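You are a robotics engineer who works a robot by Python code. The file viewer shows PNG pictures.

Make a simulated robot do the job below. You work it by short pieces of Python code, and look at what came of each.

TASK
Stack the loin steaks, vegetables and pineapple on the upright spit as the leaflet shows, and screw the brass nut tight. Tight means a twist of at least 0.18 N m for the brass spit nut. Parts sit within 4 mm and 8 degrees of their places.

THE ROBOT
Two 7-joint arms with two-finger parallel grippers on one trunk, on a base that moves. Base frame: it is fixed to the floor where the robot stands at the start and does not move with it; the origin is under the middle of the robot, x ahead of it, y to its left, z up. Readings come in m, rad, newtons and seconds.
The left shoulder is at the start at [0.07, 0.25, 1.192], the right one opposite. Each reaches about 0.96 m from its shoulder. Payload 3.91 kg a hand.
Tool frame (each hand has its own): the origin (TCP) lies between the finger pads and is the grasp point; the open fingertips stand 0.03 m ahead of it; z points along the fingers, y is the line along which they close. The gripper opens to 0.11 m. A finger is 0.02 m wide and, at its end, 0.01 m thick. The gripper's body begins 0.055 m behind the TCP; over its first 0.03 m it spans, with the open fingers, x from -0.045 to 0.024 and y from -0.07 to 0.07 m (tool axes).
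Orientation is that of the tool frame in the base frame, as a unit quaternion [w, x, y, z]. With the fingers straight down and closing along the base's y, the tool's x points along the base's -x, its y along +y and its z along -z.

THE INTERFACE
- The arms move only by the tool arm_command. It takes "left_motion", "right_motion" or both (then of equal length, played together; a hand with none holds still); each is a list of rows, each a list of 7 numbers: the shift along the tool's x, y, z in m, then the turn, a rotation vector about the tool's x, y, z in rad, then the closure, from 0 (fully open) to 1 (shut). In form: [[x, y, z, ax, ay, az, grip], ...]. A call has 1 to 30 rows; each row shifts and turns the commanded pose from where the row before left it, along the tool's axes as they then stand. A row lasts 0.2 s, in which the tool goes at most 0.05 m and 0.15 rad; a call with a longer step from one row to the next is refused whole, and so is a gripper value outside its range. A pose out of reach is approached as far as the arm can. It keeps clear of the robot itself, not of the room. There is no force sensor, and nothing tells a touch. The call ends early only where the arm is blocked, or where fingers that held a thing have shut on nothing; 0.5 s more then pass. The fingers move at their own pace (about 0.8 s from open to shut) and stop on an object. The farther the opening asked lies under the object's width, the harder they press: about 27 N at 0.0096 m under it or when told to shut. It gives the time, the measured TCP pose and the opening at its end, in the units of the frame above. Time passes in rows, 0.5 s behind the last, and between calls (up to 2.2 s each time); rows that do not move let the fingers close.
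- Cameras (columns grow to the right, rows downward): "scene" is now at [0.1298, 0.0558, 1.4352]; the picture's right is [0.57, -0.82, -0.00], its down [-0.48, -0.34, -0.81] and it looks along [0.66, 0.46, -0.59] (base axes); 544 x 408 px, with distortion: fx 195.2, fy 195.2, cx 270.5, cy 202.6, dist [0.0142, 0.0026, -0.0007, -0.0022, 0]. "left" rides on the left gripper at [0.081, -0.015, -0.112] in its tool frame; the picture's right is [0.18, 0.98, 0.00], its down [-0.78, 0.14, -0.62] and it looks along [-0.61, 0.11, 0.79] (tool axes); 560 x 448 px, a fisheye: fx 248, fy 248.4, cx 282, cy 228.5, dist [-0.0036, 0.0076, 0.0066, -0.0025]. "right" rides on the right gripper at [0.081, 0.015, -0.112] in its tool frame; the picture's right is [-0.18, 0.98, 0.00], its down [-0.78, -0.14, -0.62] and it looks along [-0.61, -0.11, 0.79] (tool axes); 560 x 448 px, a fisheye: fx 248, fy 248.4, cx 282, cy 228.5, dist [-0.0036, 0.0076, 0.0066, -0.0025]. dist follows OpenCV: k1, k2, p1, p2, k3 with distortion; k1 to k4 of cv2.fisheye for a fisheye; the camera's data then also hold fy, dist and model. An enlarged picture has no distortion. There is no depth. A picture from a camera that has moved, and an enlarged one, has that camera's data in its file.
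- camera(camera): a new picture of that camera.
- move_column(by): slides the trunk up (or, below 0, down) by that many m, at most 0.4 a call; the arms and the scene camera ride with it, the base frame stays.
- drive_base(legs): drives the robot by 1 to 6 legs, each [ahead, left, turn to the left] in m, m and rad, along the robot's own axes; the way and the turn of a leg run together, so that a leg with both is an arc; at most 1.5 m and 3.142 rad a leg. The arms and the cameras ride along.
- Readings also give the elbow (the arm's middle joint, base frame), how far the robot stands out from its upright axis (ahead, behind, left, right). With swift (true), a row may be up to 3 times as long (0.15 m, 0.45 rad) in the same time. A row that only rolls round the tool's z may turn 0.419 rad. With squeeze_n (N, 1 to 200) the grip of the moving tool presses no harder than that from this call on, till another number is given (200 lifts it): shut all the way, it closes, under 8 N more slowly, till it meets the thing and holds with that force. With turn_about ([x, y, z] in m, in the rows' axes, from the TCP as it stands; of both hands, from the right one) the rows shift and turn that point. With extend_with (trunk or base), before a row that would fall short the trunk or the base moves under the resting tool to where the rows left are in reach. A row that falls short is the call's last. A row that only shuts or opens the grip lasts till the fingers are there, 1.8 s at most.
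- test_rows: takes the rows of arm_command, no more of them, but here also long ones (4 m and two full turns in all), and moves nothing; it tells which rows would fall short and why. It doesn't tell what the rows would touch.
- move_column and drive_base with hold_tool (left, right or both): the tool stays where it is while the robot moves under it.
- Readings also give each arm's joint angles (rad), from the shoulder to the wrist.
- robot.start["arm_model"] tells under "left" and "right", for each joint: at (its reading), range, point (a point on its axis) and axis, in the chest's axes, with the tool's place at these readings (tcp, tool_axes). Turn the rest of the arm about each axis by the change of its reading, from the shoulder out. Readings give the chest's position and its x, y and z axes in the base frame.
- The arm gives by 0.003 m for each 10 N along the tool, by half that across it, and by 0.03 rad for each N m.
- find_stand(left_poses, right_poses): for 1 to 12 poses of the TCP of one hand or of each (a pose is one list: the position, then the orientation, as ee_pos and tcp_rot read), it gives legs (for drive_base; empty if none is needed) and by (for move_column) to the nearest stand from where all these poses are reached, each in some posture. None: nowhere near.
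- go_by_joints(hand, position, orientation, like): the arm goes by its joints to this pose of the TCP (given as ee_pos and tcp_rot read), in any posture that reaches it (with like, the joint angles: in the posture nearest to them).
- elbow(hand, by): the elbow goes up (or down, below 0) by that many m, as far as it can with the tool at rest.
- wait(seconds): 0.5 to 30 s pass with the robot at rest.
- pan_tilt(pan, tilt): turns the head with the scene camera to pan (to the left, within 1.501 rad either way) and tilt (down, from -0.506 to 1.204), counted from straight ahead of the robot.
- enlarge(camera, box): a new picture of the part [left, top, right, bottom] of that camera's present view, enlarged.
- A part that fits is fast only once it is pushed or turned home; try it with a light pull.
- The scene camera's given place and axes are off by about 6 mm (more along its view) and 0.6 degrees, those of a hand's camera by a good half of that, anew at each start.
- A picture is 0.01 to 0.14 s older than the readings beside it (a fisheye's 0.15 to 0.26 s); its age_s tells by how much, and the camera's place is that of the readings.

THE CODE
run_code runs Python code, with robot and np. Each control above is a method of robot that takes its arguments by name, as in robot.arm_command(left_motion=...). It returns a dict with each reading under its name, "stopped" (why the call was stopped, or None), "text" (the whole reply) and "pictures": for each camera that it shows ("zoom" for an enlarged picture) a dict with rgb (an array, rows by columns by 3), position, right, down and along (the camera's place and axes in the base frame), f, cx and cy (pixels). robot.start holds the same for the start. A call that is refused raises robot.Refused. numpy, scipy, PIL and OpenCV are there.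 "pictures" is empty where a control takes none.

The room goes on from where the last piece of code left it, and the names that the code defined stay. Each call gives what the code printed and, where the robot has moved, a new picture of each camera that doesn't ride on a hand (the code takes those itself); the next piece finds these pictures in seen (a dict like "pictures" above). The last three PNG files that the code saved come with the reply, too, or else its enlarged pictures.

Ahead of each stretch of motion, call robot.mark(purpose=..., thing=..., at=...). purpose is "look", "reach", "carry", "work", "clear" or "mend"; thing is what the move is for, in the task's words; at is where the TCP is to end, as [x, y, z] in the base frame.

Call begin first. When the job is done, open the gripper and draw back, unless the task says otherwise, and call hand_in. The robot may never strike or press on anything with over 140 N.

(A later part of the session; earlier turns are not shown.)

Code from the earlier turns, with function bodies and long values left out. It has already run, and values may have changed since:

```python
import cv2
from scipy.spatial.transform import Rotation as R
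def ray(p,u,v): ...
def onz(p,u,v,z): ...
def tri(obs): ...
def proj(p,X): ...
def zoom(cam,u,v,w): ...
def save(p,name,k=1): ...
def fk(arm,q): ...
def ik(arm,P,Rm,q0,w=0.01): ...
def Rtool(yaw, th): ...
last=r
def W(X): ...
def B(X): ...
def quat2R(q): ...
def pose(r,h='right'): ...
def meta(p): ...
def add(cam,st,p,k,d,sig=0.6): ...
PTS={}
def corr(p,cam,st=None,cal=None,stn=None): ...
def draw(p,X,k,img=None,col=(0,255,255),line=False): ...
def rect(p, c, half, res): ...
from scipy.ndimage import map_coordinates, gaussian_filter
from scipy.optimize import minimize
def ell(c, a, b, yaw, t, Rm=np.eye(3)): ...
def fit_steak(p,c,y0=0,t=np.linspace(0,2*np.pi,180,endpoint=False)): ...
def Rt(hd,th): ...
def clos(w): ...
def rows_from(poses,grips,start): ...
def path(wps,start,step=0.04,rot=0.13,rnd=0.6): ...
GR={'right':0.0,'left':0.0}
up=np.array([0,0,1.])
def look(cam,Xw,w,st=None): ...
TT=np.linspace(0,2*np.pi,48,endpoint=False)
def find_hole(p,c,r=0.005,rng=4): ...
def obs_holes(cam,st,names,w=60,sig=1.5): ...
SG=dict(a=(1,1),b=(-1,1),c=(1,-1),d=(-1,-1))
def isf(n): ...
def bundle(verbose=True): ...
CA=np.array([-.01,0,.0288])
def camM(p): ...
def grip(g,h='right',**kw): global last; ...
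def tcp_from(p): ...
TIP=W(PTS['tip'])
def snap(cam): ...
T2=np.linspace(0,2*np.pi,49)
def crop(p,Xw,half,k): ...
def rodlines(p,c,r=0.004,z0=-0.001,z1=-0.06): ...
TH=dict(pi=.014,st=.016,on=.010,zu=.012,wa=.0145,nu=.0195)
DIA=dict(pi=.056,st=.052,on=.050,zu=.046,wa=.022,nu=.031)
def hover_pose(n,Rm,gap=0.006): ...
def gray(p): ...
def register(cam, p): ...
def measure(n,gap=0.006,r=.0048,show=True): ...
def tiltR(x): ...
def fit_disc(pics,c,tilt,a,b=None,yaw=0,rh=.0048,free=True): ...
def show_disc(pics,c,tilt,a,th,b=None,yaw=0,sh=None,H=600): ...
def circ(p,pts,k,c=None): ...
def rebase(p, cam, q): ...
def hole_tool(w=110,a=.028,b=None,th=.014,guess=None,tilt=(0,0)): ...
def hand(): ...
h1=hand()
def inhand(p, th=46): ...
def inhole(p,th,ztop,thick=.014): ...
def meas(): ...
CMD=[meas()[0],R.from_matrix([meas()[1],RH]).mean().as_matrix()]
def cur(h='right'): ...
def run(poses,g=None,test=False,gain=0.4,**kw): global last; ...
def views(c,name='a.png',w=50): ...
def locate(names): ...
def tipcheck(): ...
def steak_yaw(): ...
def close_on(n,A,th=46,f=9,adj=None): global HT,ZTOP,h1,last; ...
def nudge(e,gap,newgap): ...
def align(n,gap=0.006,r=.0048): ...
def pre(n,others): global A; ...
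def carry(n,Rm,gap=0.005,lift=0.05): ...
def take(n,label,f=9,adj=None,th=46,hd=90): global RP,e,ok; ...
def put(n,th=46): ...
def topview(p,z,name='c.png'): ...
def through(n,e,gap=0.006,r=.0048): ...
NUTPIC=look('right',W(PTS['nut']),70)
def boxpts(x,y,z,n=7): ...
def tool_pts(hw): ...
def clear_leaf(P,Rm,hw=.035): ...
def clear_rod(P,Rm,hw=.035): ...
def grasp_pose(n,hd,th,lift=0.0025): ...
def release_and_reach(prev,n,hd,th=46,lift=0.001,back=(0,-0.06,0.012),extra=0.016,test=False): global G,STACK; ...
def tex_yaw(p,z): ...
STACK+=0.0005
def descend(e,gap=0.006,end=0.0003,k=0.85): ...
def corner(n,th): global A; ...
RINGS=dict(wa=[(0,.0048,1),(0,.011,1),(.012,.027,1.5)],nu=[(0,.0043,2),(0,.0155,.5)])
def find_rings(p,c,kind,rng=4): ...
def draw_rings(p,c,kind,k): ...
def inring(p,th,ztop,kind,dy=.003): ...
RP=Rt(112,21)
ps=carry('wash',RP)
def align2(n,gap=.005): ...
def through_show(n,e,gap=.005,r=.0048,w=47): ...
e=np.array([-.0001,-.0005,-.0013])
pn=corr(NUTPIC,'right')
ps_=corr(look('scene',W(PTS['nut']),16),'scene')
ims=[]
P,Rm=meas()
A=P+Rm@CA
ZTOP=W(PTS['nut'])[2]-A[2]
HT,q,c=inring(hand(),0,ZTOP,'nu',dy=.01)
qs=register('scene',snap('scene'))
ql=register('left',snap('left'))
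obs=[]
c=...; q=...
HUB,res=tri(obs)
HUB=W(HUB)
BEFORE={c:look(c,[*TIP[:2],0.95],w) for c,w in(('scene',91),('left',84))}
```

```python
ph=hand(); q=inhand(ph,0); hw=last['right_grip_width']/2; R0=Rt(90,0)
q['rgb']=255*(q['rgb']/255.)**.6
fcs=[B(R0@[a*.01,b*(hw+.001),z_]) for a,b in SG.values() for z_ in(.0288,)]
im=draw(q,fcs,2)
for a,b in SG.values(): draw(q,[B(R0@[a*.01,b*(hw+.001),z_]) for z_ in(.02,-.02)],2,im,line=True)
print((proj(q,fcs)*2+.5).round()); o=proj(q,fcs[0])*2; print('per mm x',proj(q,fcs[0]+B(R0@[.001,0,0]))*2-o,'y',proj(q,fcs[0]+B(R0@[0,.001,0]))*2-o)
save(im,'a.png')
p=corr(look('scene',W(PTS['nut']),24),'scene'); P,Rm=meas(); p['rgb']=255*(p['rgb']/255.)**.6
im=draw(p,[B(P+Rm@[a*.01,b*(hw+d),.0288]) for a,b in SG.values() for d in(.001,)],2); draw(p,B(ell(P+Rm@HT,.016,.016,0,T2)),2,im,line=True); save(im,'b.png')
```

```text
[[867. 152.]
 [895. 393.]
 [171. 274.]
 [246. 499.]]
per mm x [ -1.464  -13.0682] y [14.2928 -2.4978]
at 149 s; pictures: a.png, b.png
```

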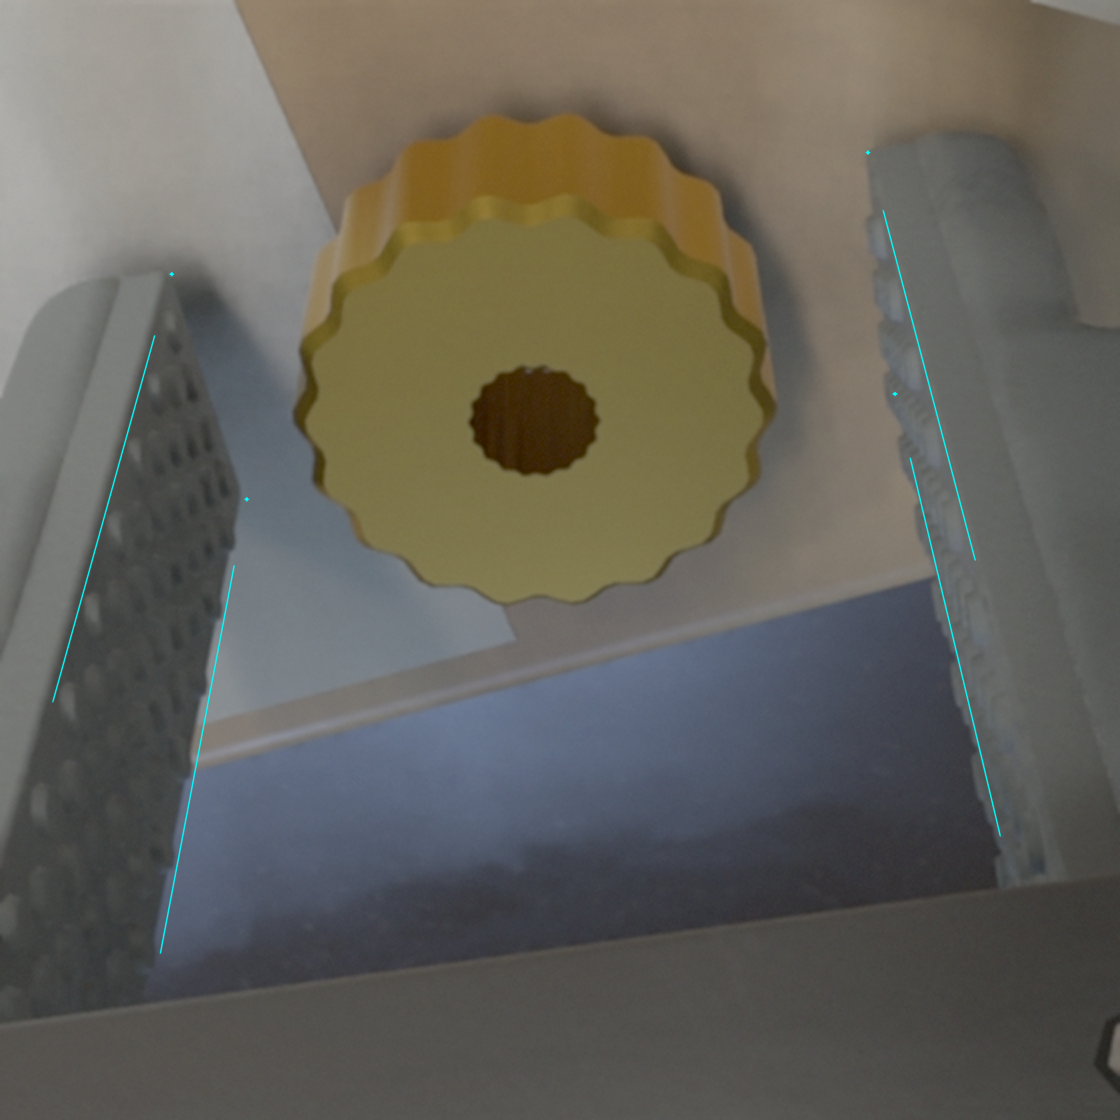

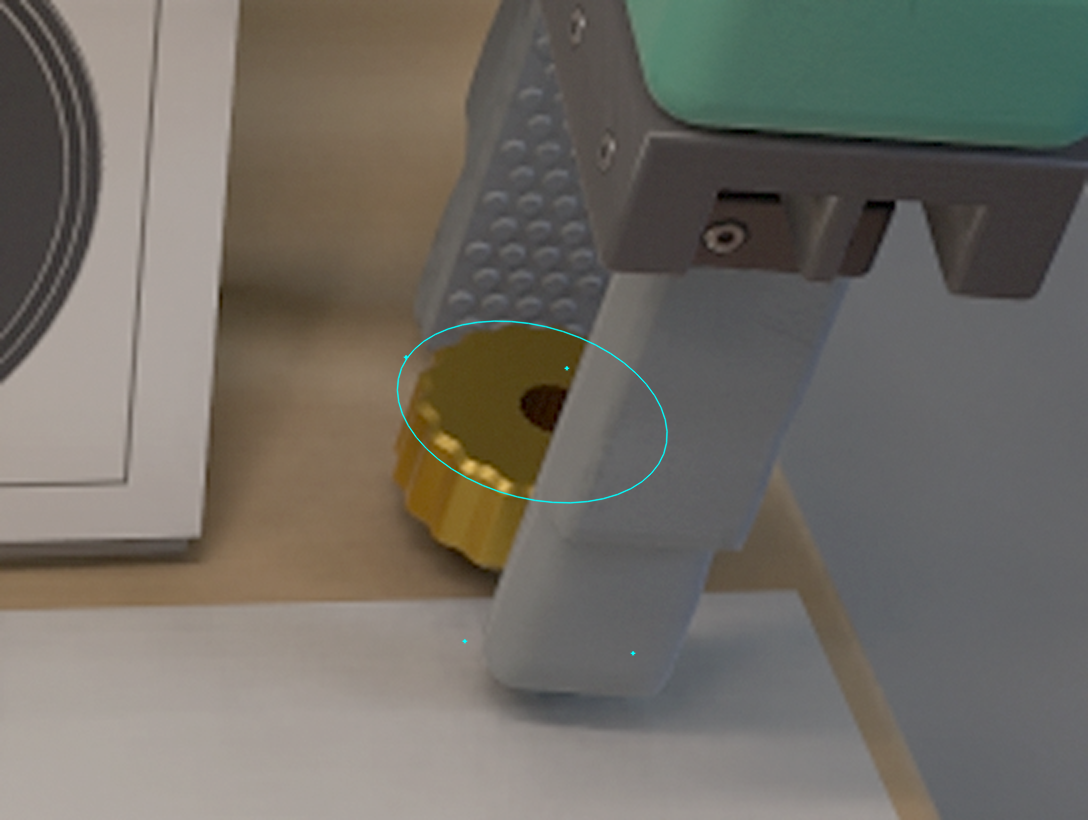

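```python
close_on('nut',A,th=0,f=15,adj=cur()[1]@np.array([.0019,0,0]))
HT,q,c=inring(h1,0,ZTOP,'nu',dy=.01); HT=HT-[.0003,0,0]; print(HT)
STACK=HUB[2]; RP=Rt(161,0); Hp=hover_pose('nut',RP,.005); P0,R0=cur()
d=P0-Hp[0]; d[2]=0; d/=np.linalg.norm(d)
ps=path([(P0+[-.006,0,.03],R0),(P0+[-.06,.02,.08],R0),(Hp[0]+d*.07+up*.032,Rt(150,0)),(Hp[0]+d*.01+up*.021,RP)],(P0,R0),step=.036)+[(Hp[0]+d*.002+up*.013,RP),(Hp[0]+up*.005,RP),Hp,Hp,Hp]
cl=min(clear_leaf(*p,.016) for p in ps); print(cl); assert cl>8; run(ps,test=True)
robot.mark(purpose='carry',thing='brass spit nut',at=B(hover_pose('nut',RP,-.002)[0]).tolist())
run(ps); _=inring(hand(),0,ZTOP,'nu',dy=.01); e=align2('nut'); print(last["right joints allow a turn about the tool's z of"])
```

```text
grip 0.0313 None
in hand (array([-1.99,  6.27, 15.37]), np.float64(4.89), np.float64(0.13))
in hand [ 0.04  9.89 15.37] 3.15
[-0.0004  0.      0.0134]
16.9
22 every row is in reach
22 rows; stop None | pos [ 0.7936 -0.3109  1.0894] err mm [ 0.1  0.3 -0.6] rot [ 0.0009 -0.0008 -0.0004] w 0.0313 q [1.857, 0.058, -1.672, 1.553, -1.288, 1.492, -1.332] elbow [ 0.73 -0.68  1.31] chest z 1.1925 []
in hand [ 0.01  9.93 15.37] 1.85
by readings [ 0.11  0.29 -0.57]
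scene shift [5.59 3.26] 30 [0.53 0.13]
scene [-1.06 -1.72 -0.57] 2.64
left shift [-2.06 -0.15] 35 [0.1  0.05]
left [ 0.38 -0.48 -0.57] 2.33
hole - aim mm [ 0.64 -1.27 -1.41] res [0.5 0.5]
[4.712, -1.571]
at 155 s; pictures: scene, b.png
```

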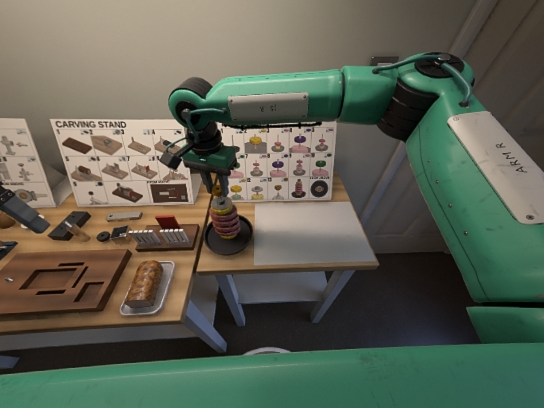

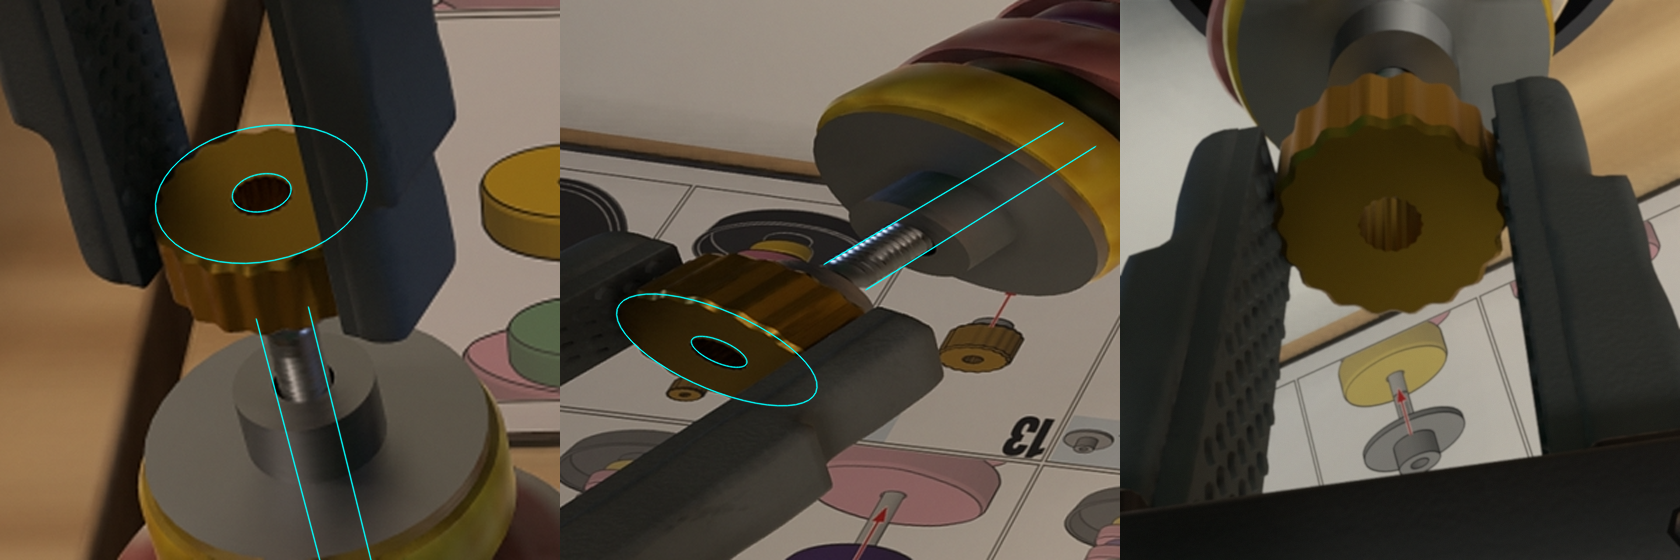

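```python
HUBR=HUB+[.00012,.0002,.00013]
def localreg(cam):
    q=register(cam,snap(cam)); c,sc=find_rings(q,HUBR,'wa',2); s=proj(q,B(c))-proj(q,B(HUBR)); q['cx']+=s[0]; q['cy']+=s[1]; print('  local',s.round(2),round(sc,2)); return q
def nutpos(guess=None,rng=4):
    P,Rm=meas(); g=P+Rm@HT if guess is None else np.array(guess); obs=[]
    for cam in('scene','left'):
        q=localreg(cam); c,sc=find_rings(q,g,'nu',rng); obs.append((q,*proj(q,B(c)))); d=c-W(q['position'])
        t=np.dot(TIP[:2]-c[:2],d[:2])/np.dot(d[:2],d[:2]); print(' ',cam,'alone (on axis): nut foot - tip',((c+t*d-TIP-up*TH['nu'])*1e3).round(2),round(sc,2))
    X,res=tri(obs); X=W(X); print('nut foot - tip mm',((X-TIP-up*TH['nu'])*1e3).round(2),'res',np.round(np.array(res)*1e3,2),'by readings',((P+Rm@HT-TIP-up*TH['nu'])*1e3).round(2)); ims=[]
    for q,_,_ in obs:
        q=crop(q,TIP,150,1); q['rgb']=255*(q['rgb']/255.)**.7; ims.append(draw_rings(q,X,'nu',560/300)[:560])
    save(np.hstack(ims+[hand()['rgb']]),'b.png'); return X-TIP-up*TH['nu']
f=nutpos()
```

```text
scene shift [5.59 3.25] 30 [0.56 0.15]
  local [4.1  2.17] 2.3
  scene alone (on axis): nut foot - tip [ 0.19 -0.59  3.95] 2.65
left shift [-2.07 -0.15] 35 [0.1  0.05]
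  local [-1.46  0.13] 2.31
  left alone (on axis): nut foot - tip [0.14 0.11 4.52] 2.34
nut foot - tip mm [ 0.48 -0.54  3.97] res [0.21 0.21] by readings [0.11 0.29 4.43]
at 155 s; pictures: b.png
```

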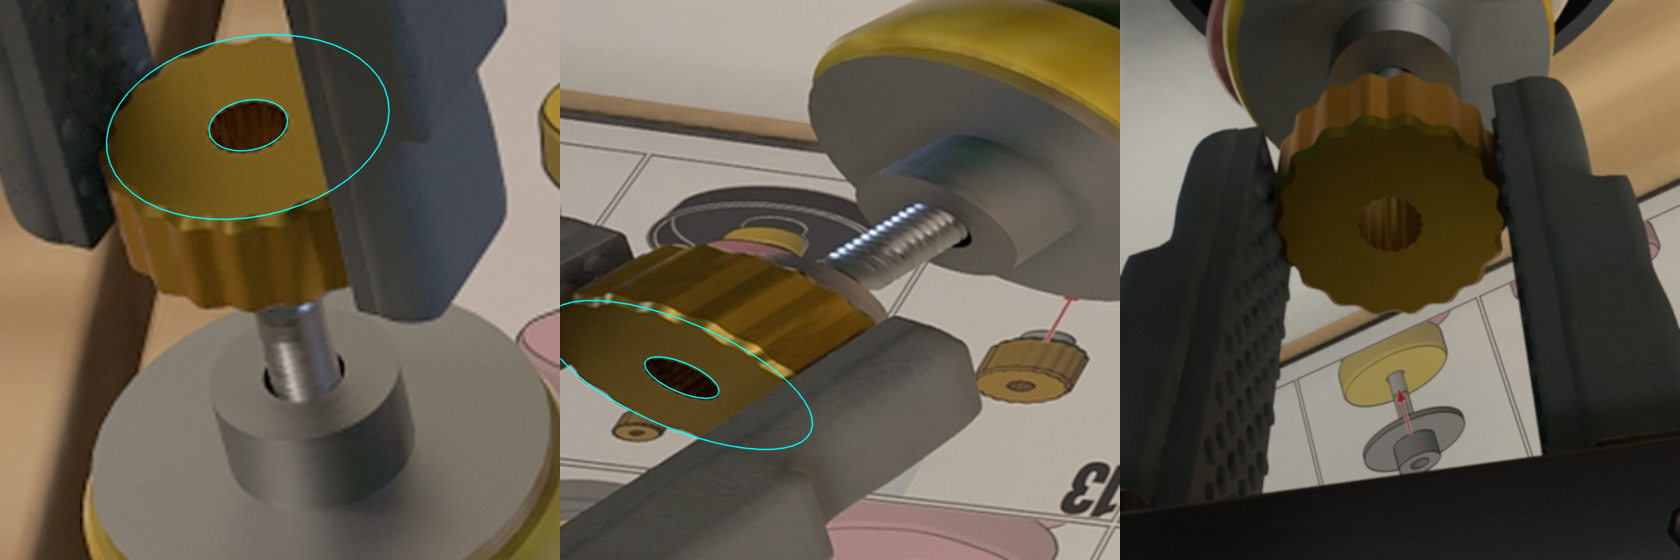

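```python
P0,R0=cur(); lat=np.array([-.0003,.0004,0]); ZC0=P0[2]-0.0041   # commanded z at which the nut's foot is level with the tip
run([(P0+lat-up*z_,R0) for z_ in(.002,.004,.006,.008,.008,.008)],gain=0)
f=nutpos(); _=inring(hand(),0,ZTOP,'nu',dy=.01); print('commanded',(CMD[0][2]-ZC0)*1e3)
```

```text
6 rows; stop None | pos [ 0.7928 -0.3098  1.0802] err mm [-0.4  0.9 -1.5] rot [ 0.001  -0.0006 -0.0009] w 0.0313 q [1.847, 0.056, -1.679, 1.557, -1.297, 1.482, -1.328] elbow [ 0.74 -0.68  1.3 ] chest z 1.1925 []
scene shift [5.56 3.26] 29 [0.53 0.14]
  local [4.26 2.47] 2.08
  scene alone (on axis): nut foot - tip [-0.08  0.26 -4.44] 3.07
left shift [-2.41 -0.13] 31 [0.15 0.15]
  local [-1.77  0.01] 2.33
  left alone (on axis): nut foot - tip [ 0.3   0.23 -4.28] 2.47
nut foot - tip mm [ 0.13  0.29 -4.38] res [0.19 0.19] by readings [-0.63  1.39 -4.74]
in hand [ 0.04  9.92 15.37] 2.95
commanded -3.9000000000000146
at 156 s; pictures: scene, b.png
```

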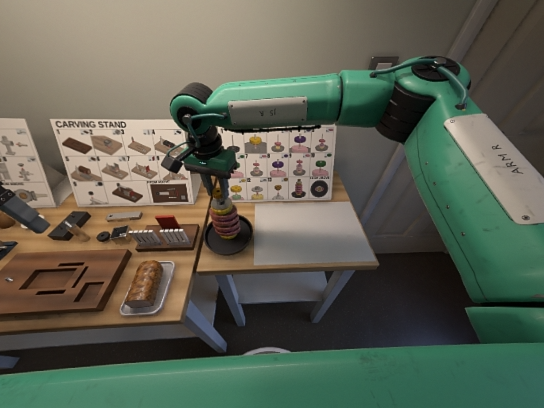

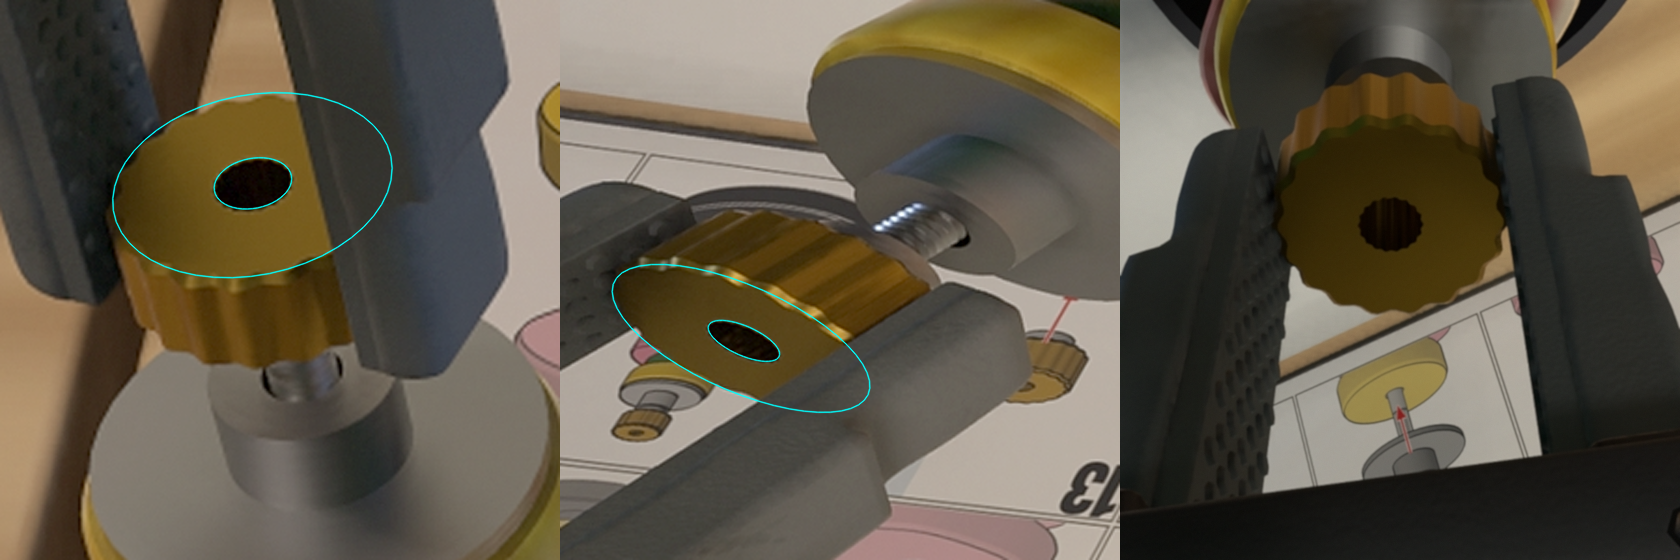

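```python
ZC0+=0.0004
for i in range(4):
    P0,R0=cur(); prev=f[2]
    run([(P0-up*z_,R0) for z_ in(.0015,.003,.003,.003)],gain=0)
    f=nutpos(); print('commanded',(CMD[0][2]-ZC0)*1e3)
    if f[2]-(CMD[0][2]-ZC0)>0.0008 or f[2]<-0.0135: break
_=inring(hand(),0,ZTOP,'nu',dy=.01)
```

```text
4 rows; stop None | pos [ 0.7923 -0.3096  1.0782] err mm [-0.9  1.  -0.5] rot [ 0.0012  0.0002 -0.0012] w 0.0313 q [1.843, 0.056, -1.682, 1.557, -1.3, 1.48, -1.326] elbow [ 0.74 -0.68  1.3 ] chest z 1.1925 []
scene shift [5.4  3.24] 30 [0.54 0.18]
  local [3.87 2.33] 1.88
  scene alone (on axis): nut foot - tip [-0.11  0.34 -6.78] 3.01
left shift [-1.95 -0.11] 34 [0.08 0.05]
  local [-1.43  0.19] 2.29
  left alone (on axis): nut foot - tip [ 0.44  0.33 -6.73] 2.4
nut foot - tip mm [ 0.24  0.41 -6.82] res [0.2 0.2] by readings [-1.18  1.53 -6.76]
commanded -7.299999999999862
4 rows; stop None | pos [ 0.7922 -0.3099  1.0752] err mm [-1.   0.8 -0.6] rot [ 0.0021 -0.     -0.0003] w 0.0313 q [1.838, 0.058, -1.684, 1.56, -1.304, 1.477, -1.326] elbow [ 0.74 -0.68  1.3 ] chest z 1.1926 []
scene shift [5.7  3.29] 30 [0.58 0.11]
  local [3.63 1.98] 1.93
  scene alone (on axis): nut foot - tip [  0.04  -0.12 -10.35] 2.9
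left shift [-1.94 -0.13] 35 [0.08 0.06]
  local [-1.19  0.42] 2.0
  left alone (on axis): nut foot - tip [-0.04 -0.03 -9.85] 2.39
nut foot - tip mm [ -0.04  -0.17 -10.06] res [0.16 0.16] by readings [-1.24  1.31 -9.78]
commanded -10.299999999999754
4 rows; stop None | pos [ 0.7922 -0.3098  1.0752] err mm [-1.1  0.8  2.4] rot [ 0.0033 -0.0004 -0.0015] w 0.0313 q [1.838, 0.056, -1.684, 1.559, -1.306, 1.477, -1.326] elbow [ 0.74 -0.67  1.3 ] chest z 1.1928 []
scene shift [5.07 3.18] 23 [0.85 0.18]
  local [3.78 1.89] 1.94
  scene alone (on axis): nut foot - tip [  0.04  -0.12 -10.35] 2.87
left shift [-0.97  0.02] 36 [0.03 0.03]
  local [-1.04  0.71] 1.98
  left alone (on axis): nut foot - tip [-0.02 -0.02 -9.88] 2.4
nut foot - tip mm [ -0.02  -0.17 -10.09] res [0.16 0.16] by readings [-1.31  1.39 -9.79]
commanded -13.299999999999645
in hand [ 0.07 10.23 15.37] 2.32
at 159 s; pictures: scene, b.png
```

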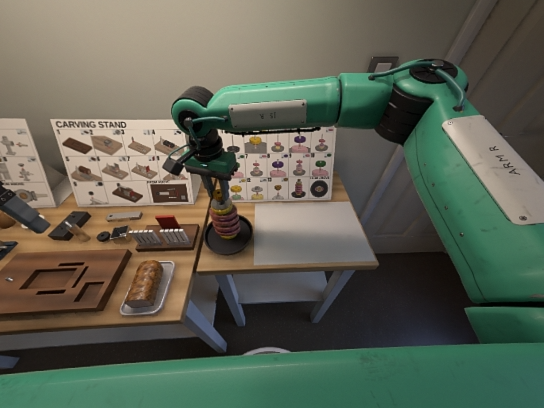

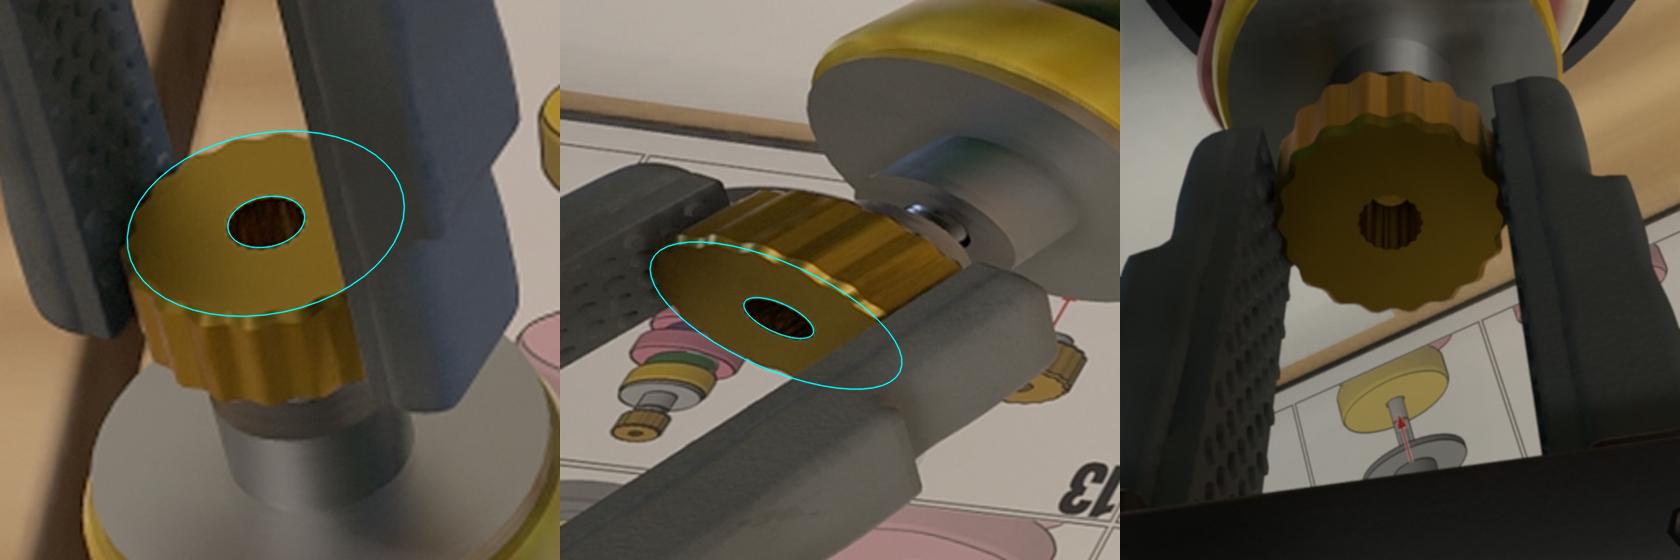

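```python
def roll(ang,step=0.33,settle=2,dz=None,**kw):
    P0,R0=cur(); n=int(np.ceil(abs(ang)/step+1)); w=np.ones(n); w[0]=w[-1]=.5
    ps=[]
    if dz is not None: P0=P0+dz; ps.append((P0,R0))
    ps+=[(P0,R0@R.from_rotvec([0,0,a]).as_matrix()) for a in np.cumsum(w)/w.sum()*ang]
    run(ps+[ps[-1]]*settle,gain=0,**kw); x=meas()[1][:,0]; print('heading',np.degrees(np.arctan2(x[1],x[0])).round(1),last["right joints allow a turn about the tool's z of"])
def rows_from(poses,grips,start):
    P,Rm=start; rows=[]
    for (p,r),g in zip(poses,grips):
        rows.append([round(float(v),7)+0.0 for v in np.r_[Rm.T@(p-P),R.from_matrix(Rm.T@r).as_rotvec(),g]]); P,Rm=p,r
    return rows
def stackview(): 
    a=look('scene',[*TIP[:2],0.95],91); save(np.hstack([BEFORE['scene']['rgb'],a['rgb']]),'c.png',1.5); return a
robot.mark(purpose='work',thing='brass spit nut',at=B(CMD[0]).tolist())
print(robot.test_rows(right_motion=[[0,0,0,0,0,0.3,1.0]]*14)['text'])
roll(np.radians(238)); TURN=238
f=nutpos(); _=inring(hand(),0,ZTOP,'nu',dy=.01); _=stackview()
```

```text
every row is in reach
16 rows; stop None | pos [ 0.7941 -0.311   1.0734] err mm [ 0.9 -0.4  0.7] rot [-0.0007 -0.0012  0.    ] w 0.0302 q [2.26, -0.108, -2.183, 1.559, -0.752, 1.052, 2.562] elbow [ 0.66 -0.62  1.43] chest z 1.1924 []
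heading -77.0 [0.698, -5.76]
scene shift [6.18 3.08] 33 [0.12 0.07]
  local [3.09 1.23] 1.41
  scene alone (on axis): nut foot - tip [ 1.3  -4.29 -9.88] 0.76
left shift [-3.71  0.77] 35 [0.25 0.14]
  local [-1.62 -0.41] 1.99
  left alone (on axis): nut foot - tip [  0.01   0.01 -10.52] 2.39
nut foot - tip mm [  3.13  -3.62 -12.4 ] res [0.63 0.63] by readings [  0.09   0.59 -11.55]
in hand [-0.08 11.18 15.37] 3.87
at 162 s; pictures: scene, b.png, c.png
```

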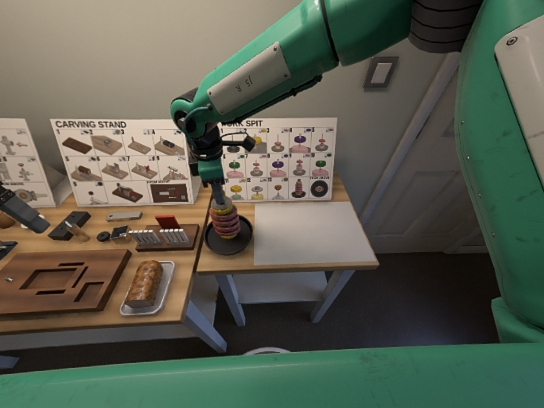

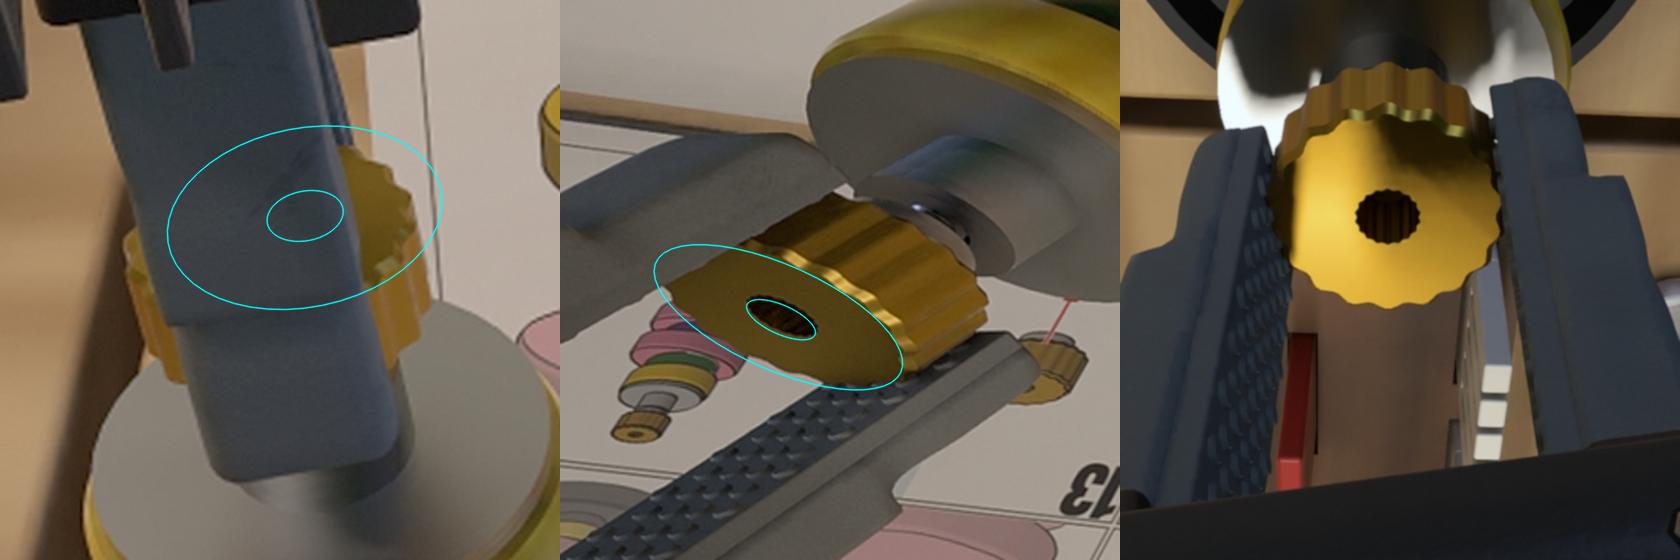

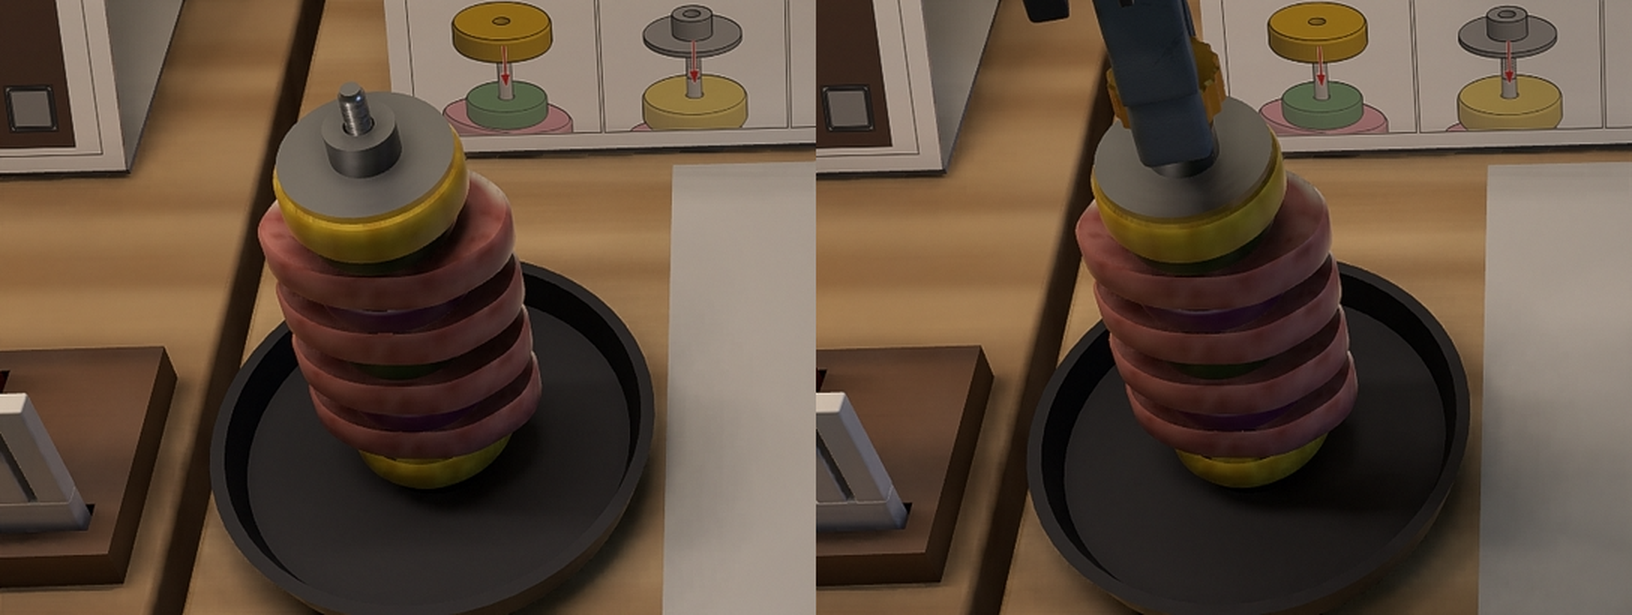

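```python
def nutz():
    q=localreg('left'); g=TIP+up*(TH['nu']+FZ); c,sc=find_rings(q,g,'nu',4); d=c-W(q['position'])
    t=np.dot(TIP[:2]-c[:2],d[:2])/np.dot(d[:2],d[:2]); o=c+t*d-TIP-up*TH['nu']; print('nut foot - tip',(o*1e3).round(2),round(sc,2))
    qq=crop(q,TIP,150,1); qq['rgb']=255*(qq['rgb']/255.)**.7; qs=crop(register('scene',snap('scene')),TIP,150,1)
    save(np.hstack([cv2.resize(qs['rgb'],(560,560),interpolation=cv2.INTER_CUBIC),draw_rings(qq,c,'nu',560/300)[:560],hand()['rgb']]),'b.png'); return o[2]
FZ=-0.0105
def offaxis():
    zt=ZTOP+FZ-(CMD[0][2]-ZC0); h,_,_=inring(hand(),0,zt,'nu',dy=.01); h=h-[.0003,0,0]; h[2]=0; o=CMD[1]@h; print('nut - hand axis (work) mm',(o*1e3).round(2),'tool',(h*1e3).round(2)); return o
grip(clos(.043)); o1=offaxis()
roll(-np.radians(310),step=.41); o2=offaxis(); FZ=nutz()
```

```text
grip 0.0427 None [ 0.7928 -0.3116  1.0728]
in hand [-0.94 12.05 18.17] 3.78
nut - hand axis (work) mm [ 1.31 -1.49 -0.  ] tool [ 1.75 -0.94  0.  ]
17 rows; stop None | pos [ 0.7927 -0.3105  1.0733] err mm [-0.5  0.1  0.6] rot [-0.0034 -0.0003  0.006 ] w 0.0427 q [1.765, 0.061, -1.607, 1.56, -1.381, 1.55, -2.571] elbow [ 0.74 -0.68  1.27] chest z 1.1923 []
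heading -126.7 [6.109, -0.349]
in hand [-0.85 11.6  18.17] 3.49
nut - hand axis (work) mm [-0.1  -1.55 -0.  ] tool [ 1.3  -0.85  0.  ]
left shift [-2.29 -0.02] 44 [0.17 0.09]
  local [-1.68 -0.11] 1.65
nut foot - tip [ -0.52  -0.38 -10.52] 1.04
scene shift [5.99 2.94] 27 [0.56 0.1 ]
at 167 s; pictures: scene, b.png
```

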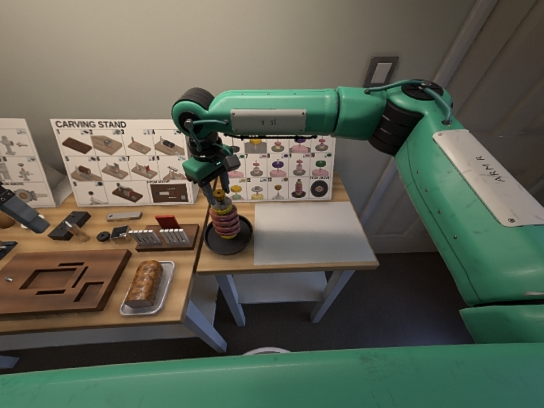

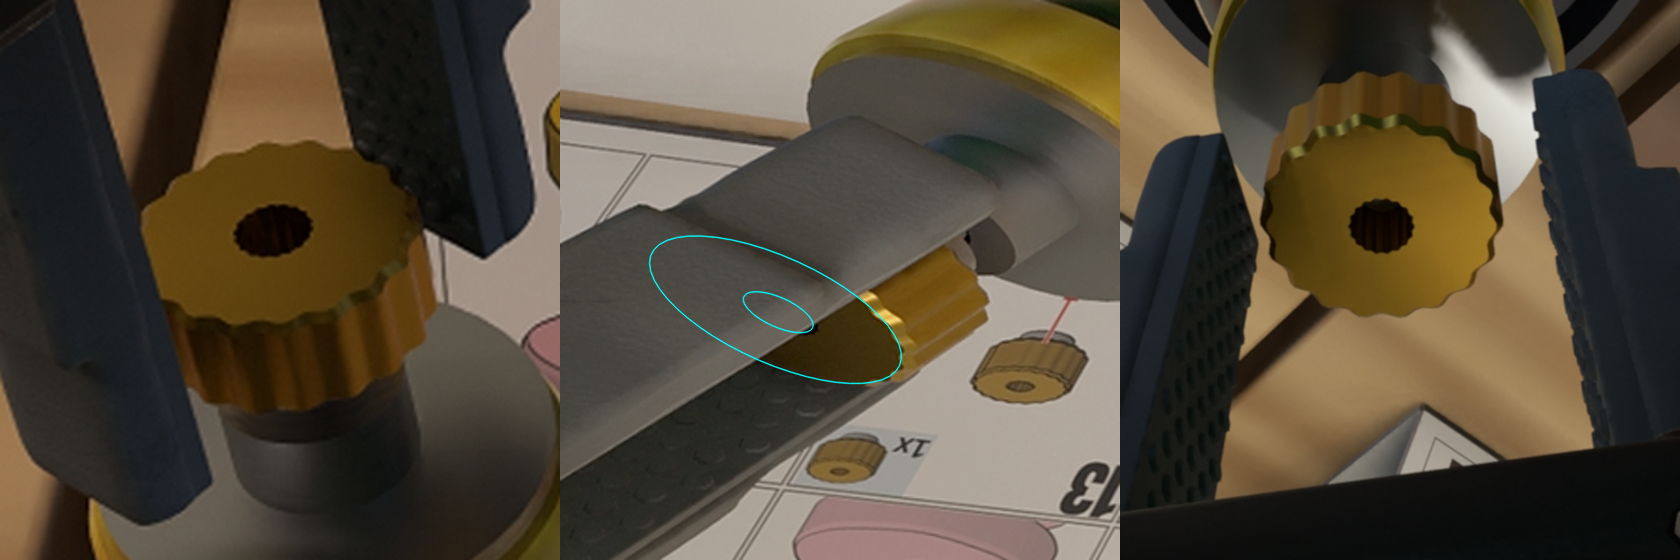

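```python
def regrip(f,adj=None):
    global last
    if adj is None: return grip(1.0,squeeze_n=f)
    P0,R0=cur(); rows=rows_from([(P0+adj,R0)],[GR['right']],(P0,R0))+[[0,0,0,0,0,0,1.0]]
    last=robot.arm_command(right_motion=rows,squeeze_n=f); GR['right']=1.0; CMD[0]=P0+adj; print('grip',last['right_grip_width'],last['stopped'])
def phase(p=None):
    # angle of the knurls in the hand (18 knurls: modulo 20 degrees)
    p=hand() if p is None else p; zt=ZTOP+FZ-(CMD[0][2]-ZC0); h,q,c=inring(p,0,zt,'nu',dy=.01); t=np.linspace(0,2*np.pi,360,endpoint=False); g=gray(q); out=0
    for r_ in(.0041,.0043,.0045):
        uv=proj(q,B(ell(c,r_,r_,0,t))); out+=(map_coordinates(g,[uv[:,1],uv[:,0]],order=1)*np.exp(18j*t)).mean()
    a=np.degrees(np.angle(out))/18; print('knurl phase',round(a,1),round(abs(out),1)); return a
regrip(12,np.array([.0008,-.0006,0])); ha=hand(); phase(ha)
roll(np.radians(300),step=.36); TURN+=300
FZ-=.001; FZ=nutz(); hb=hand(); phase(hb); _=stackview(); save(np.hstack([ha['rgb'],hb['rgb']]),'a.png')
```

```text
grip 0.0316 None
in hand [ 0.04 11.29 18.16] 3.46
knurl phase 9.2 19.0
18 rows; stop None | pos [ 0.7946 -0.3113  1.071 ] err mm [ 0.6 -0.1 -1.7] rot [ 0.0016 -0.0009 -0.0017] w 0.0313 q [2.224, -0.082, -2.145, 1.564, -0.813, 1.077, 2.426] elbow [ 0.67 -0.63  1.43] chest z 1.1913 []
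heading -67.1 [0.873, -5.585]
left shift [-4.12 -0.08] 43 [0.19 0.1 ]
  local [-2.53  0.49] 2.01
nut foot - tip [ -0.13  -0.09 -11.68] 2.42
scene shift [7.06 1.02] 26 [0.65 0.11]
in hand [-0.07 10.81 16.99] 3.58
knurl phase -9.6 25.6
at 172 s; pictures: scene, b.png, c.png, a.png
```

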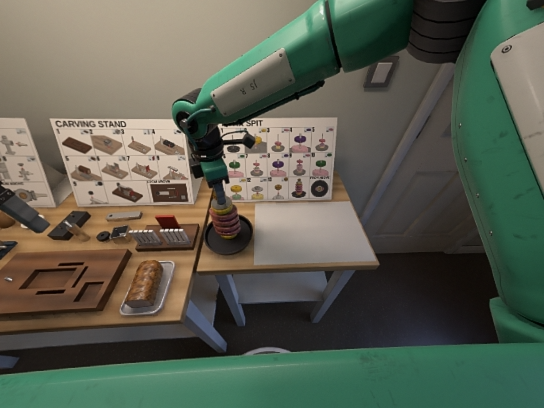

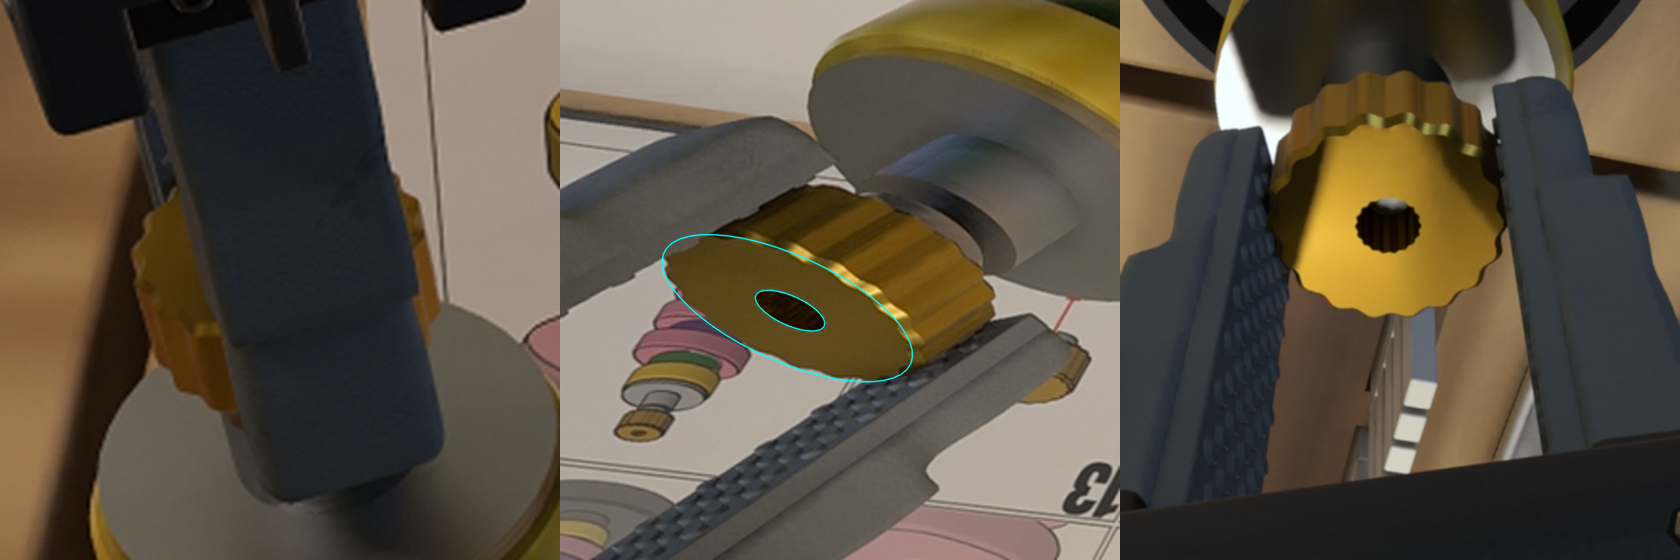

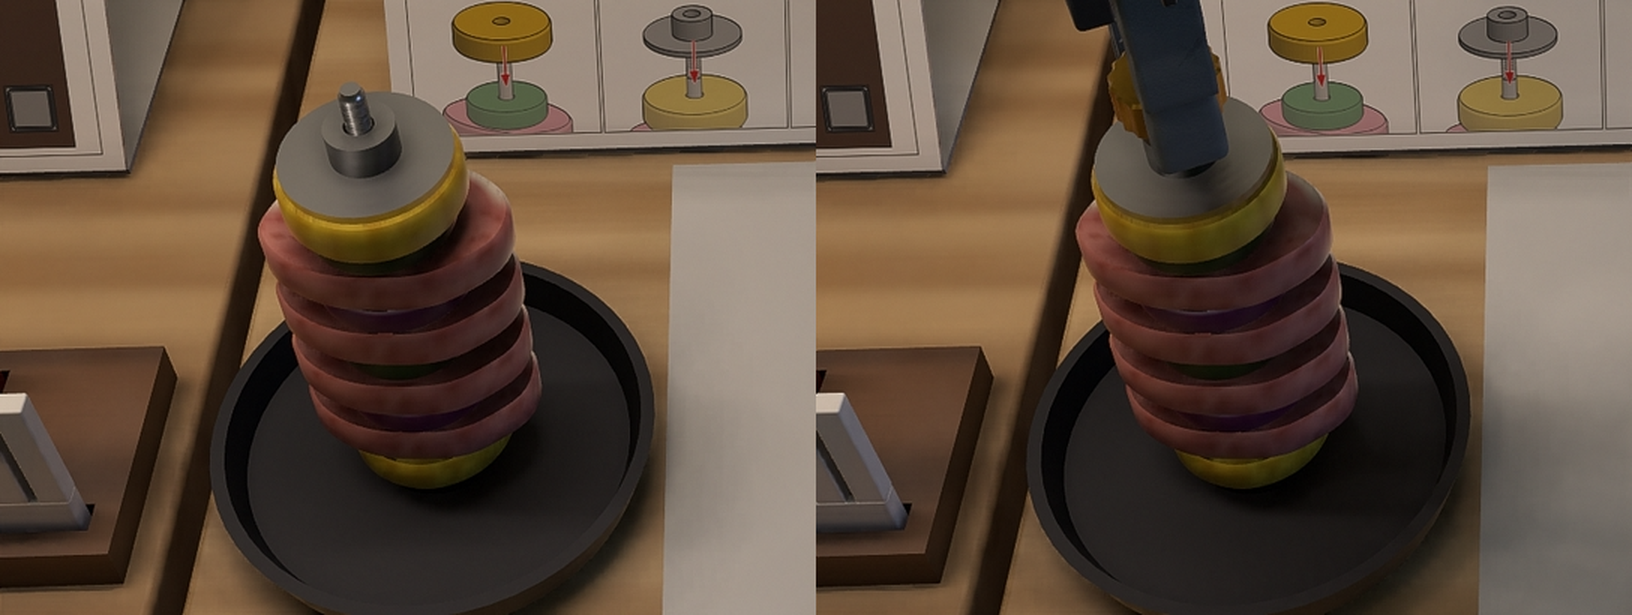

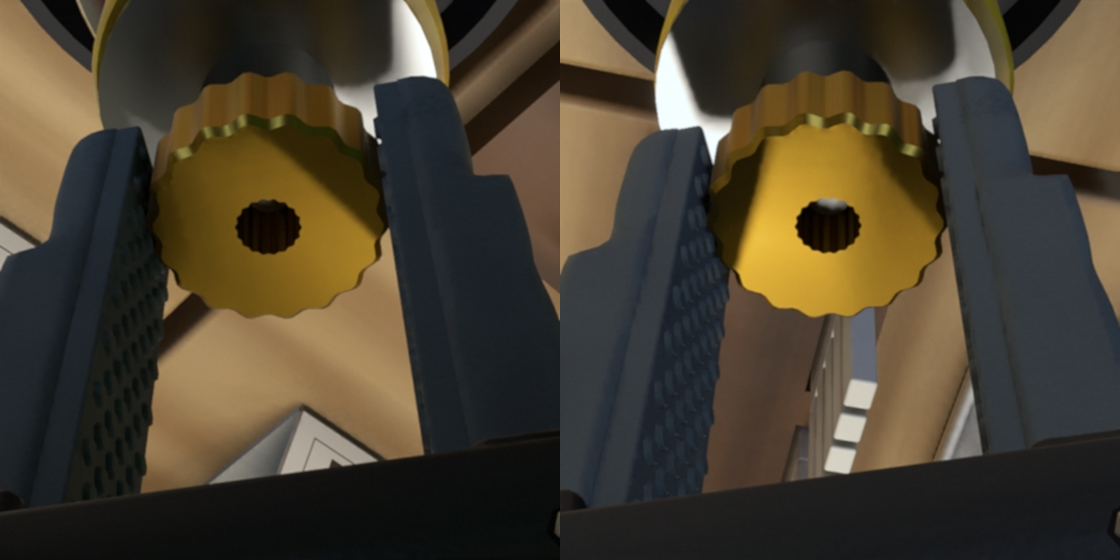

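```python
def stroke(back,fwd,f=12,dz=-.0007):
    global FZ,TURN,ha,hb
    grip(clos(.042)); roll(-np.radians(back),step=.41,settle=0)
    regrip(f,np.array([0,0,dz]) if dz else None); ha=hand(); a=phase(ha)
    roll(np.radians(fwd),step=.36,settle=1); TURN+=fwd; z0=FZ
    FZ-=.00125*fwd/360; FZ=nutz(); hb=hand(); b=phase(hb); _=stackview(); save(np.hstack([ha['rgb'],hb['rgb']]),'a.png')
    sl=(b-a+10)%20-10; print('== turned',TURN,'advance mm',round((z0-FZ)*1e3,2),'slip',round(sl,1)); return z0-FZ,sl
for i in range(2):
    adv,sl=stroke(300,300)
    if adv<.0008 or abs(sl)>2.5: break
```

```text
grip 0.0425 None [ 0.7928 -0.3115  1.0727]
14 rows; stop None | pos [ 0.7934 -0.3113  1.073 ] err mm [-0.6 -0.   0.3] rot [-0.0014  0.0033  0.0042] w 0.0425 q [1.765, 0.063, -1.606, 1.557, -1.377, 1.55, -2.573] elbow [ 0.74 -0.68  1.27] chest z 1.1908 []
heading -126.8 [6.109, -0.349]
grip 0.0316 None
in hand [ 0.08 12.14 17.69] 3.28
knurl phase -9.9 15.9
17 rows; stop None | pos [ 0.7943 -0.3113  1.0709] err mm [ 0.3 -0.1 -1.1] rot [0.001  0.003  0.0023] w 0.0313 q [2.203, -0.07, -2.121, 1.56, -0.843, 1.098, 2.44] elbow [ 0.68 -0.63  1.42] chest z 1.192 []
heading -66.9 [0.873, -5.585]
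left shift [-3.71 -0.24] 37 [0.22 0.15]
  local [-2.47  0.13] 1.87
nut foot - tip [ -0.07  -0.05 -12.76] 2.32
scene shift [6.89 1.02] 23 [1.21 0.2 ]
in hand [ 0.03 11.35 16.61] 3.51
knurl phase -7.6 21.2
== turned 838 advance mm 1.08 slip 2.3
grip 0.0424 None [ 0.7955 -0.3105  1.0706]
14 rows; stop None | pos [ 0.7947 -0.3117  1.0708] err mm [ 0.7 -0.4 -1.2] rot [-0.0016  0.0029  0.0009] w 0.0424 q [1.752, 0.063, -1.597, 1.559, -1.389, 1.557, -2.569] elbow [ 0.74 -0.68  1.26] chest z 1.193 []
heading -127.0 [6.109, -0.349]
grip 0.0314 None
in hand [ 0.04 12.   17.31] 3.19
knurl phase -8.1 12.8
17 rows; stop None | pos [ 0.7937 -0.311   1.0699] err mm [-0.4  0.2 -1.4] rot [0.0003 0.0009 0.0001] w 0.0313 q [2.194, -0.066, -2.112, 1.562, -0.859, 1.103, 2.45] elbow [ 0.68 -0.63  1.41] chest z 1.1919 []
heading -67.0 [0.873, -5.585]
left shift [-2.98 -0.02] 43 [0.13 0.06]
  local [-2.83  0.81] 1.79
nut foot - tip [ -0.04  -0.03 -13.91] 2.23
scene shift [7.87 1.58] 28 [1.01 0.27]
in hand [-0.04 11.16 16.17] 3.48
knurl phase -4.4 15.9
== turned 1138 advance mm 1.14 slip 3.6
at 189 s; pictures: scene, b.png, c.png, a.png
```

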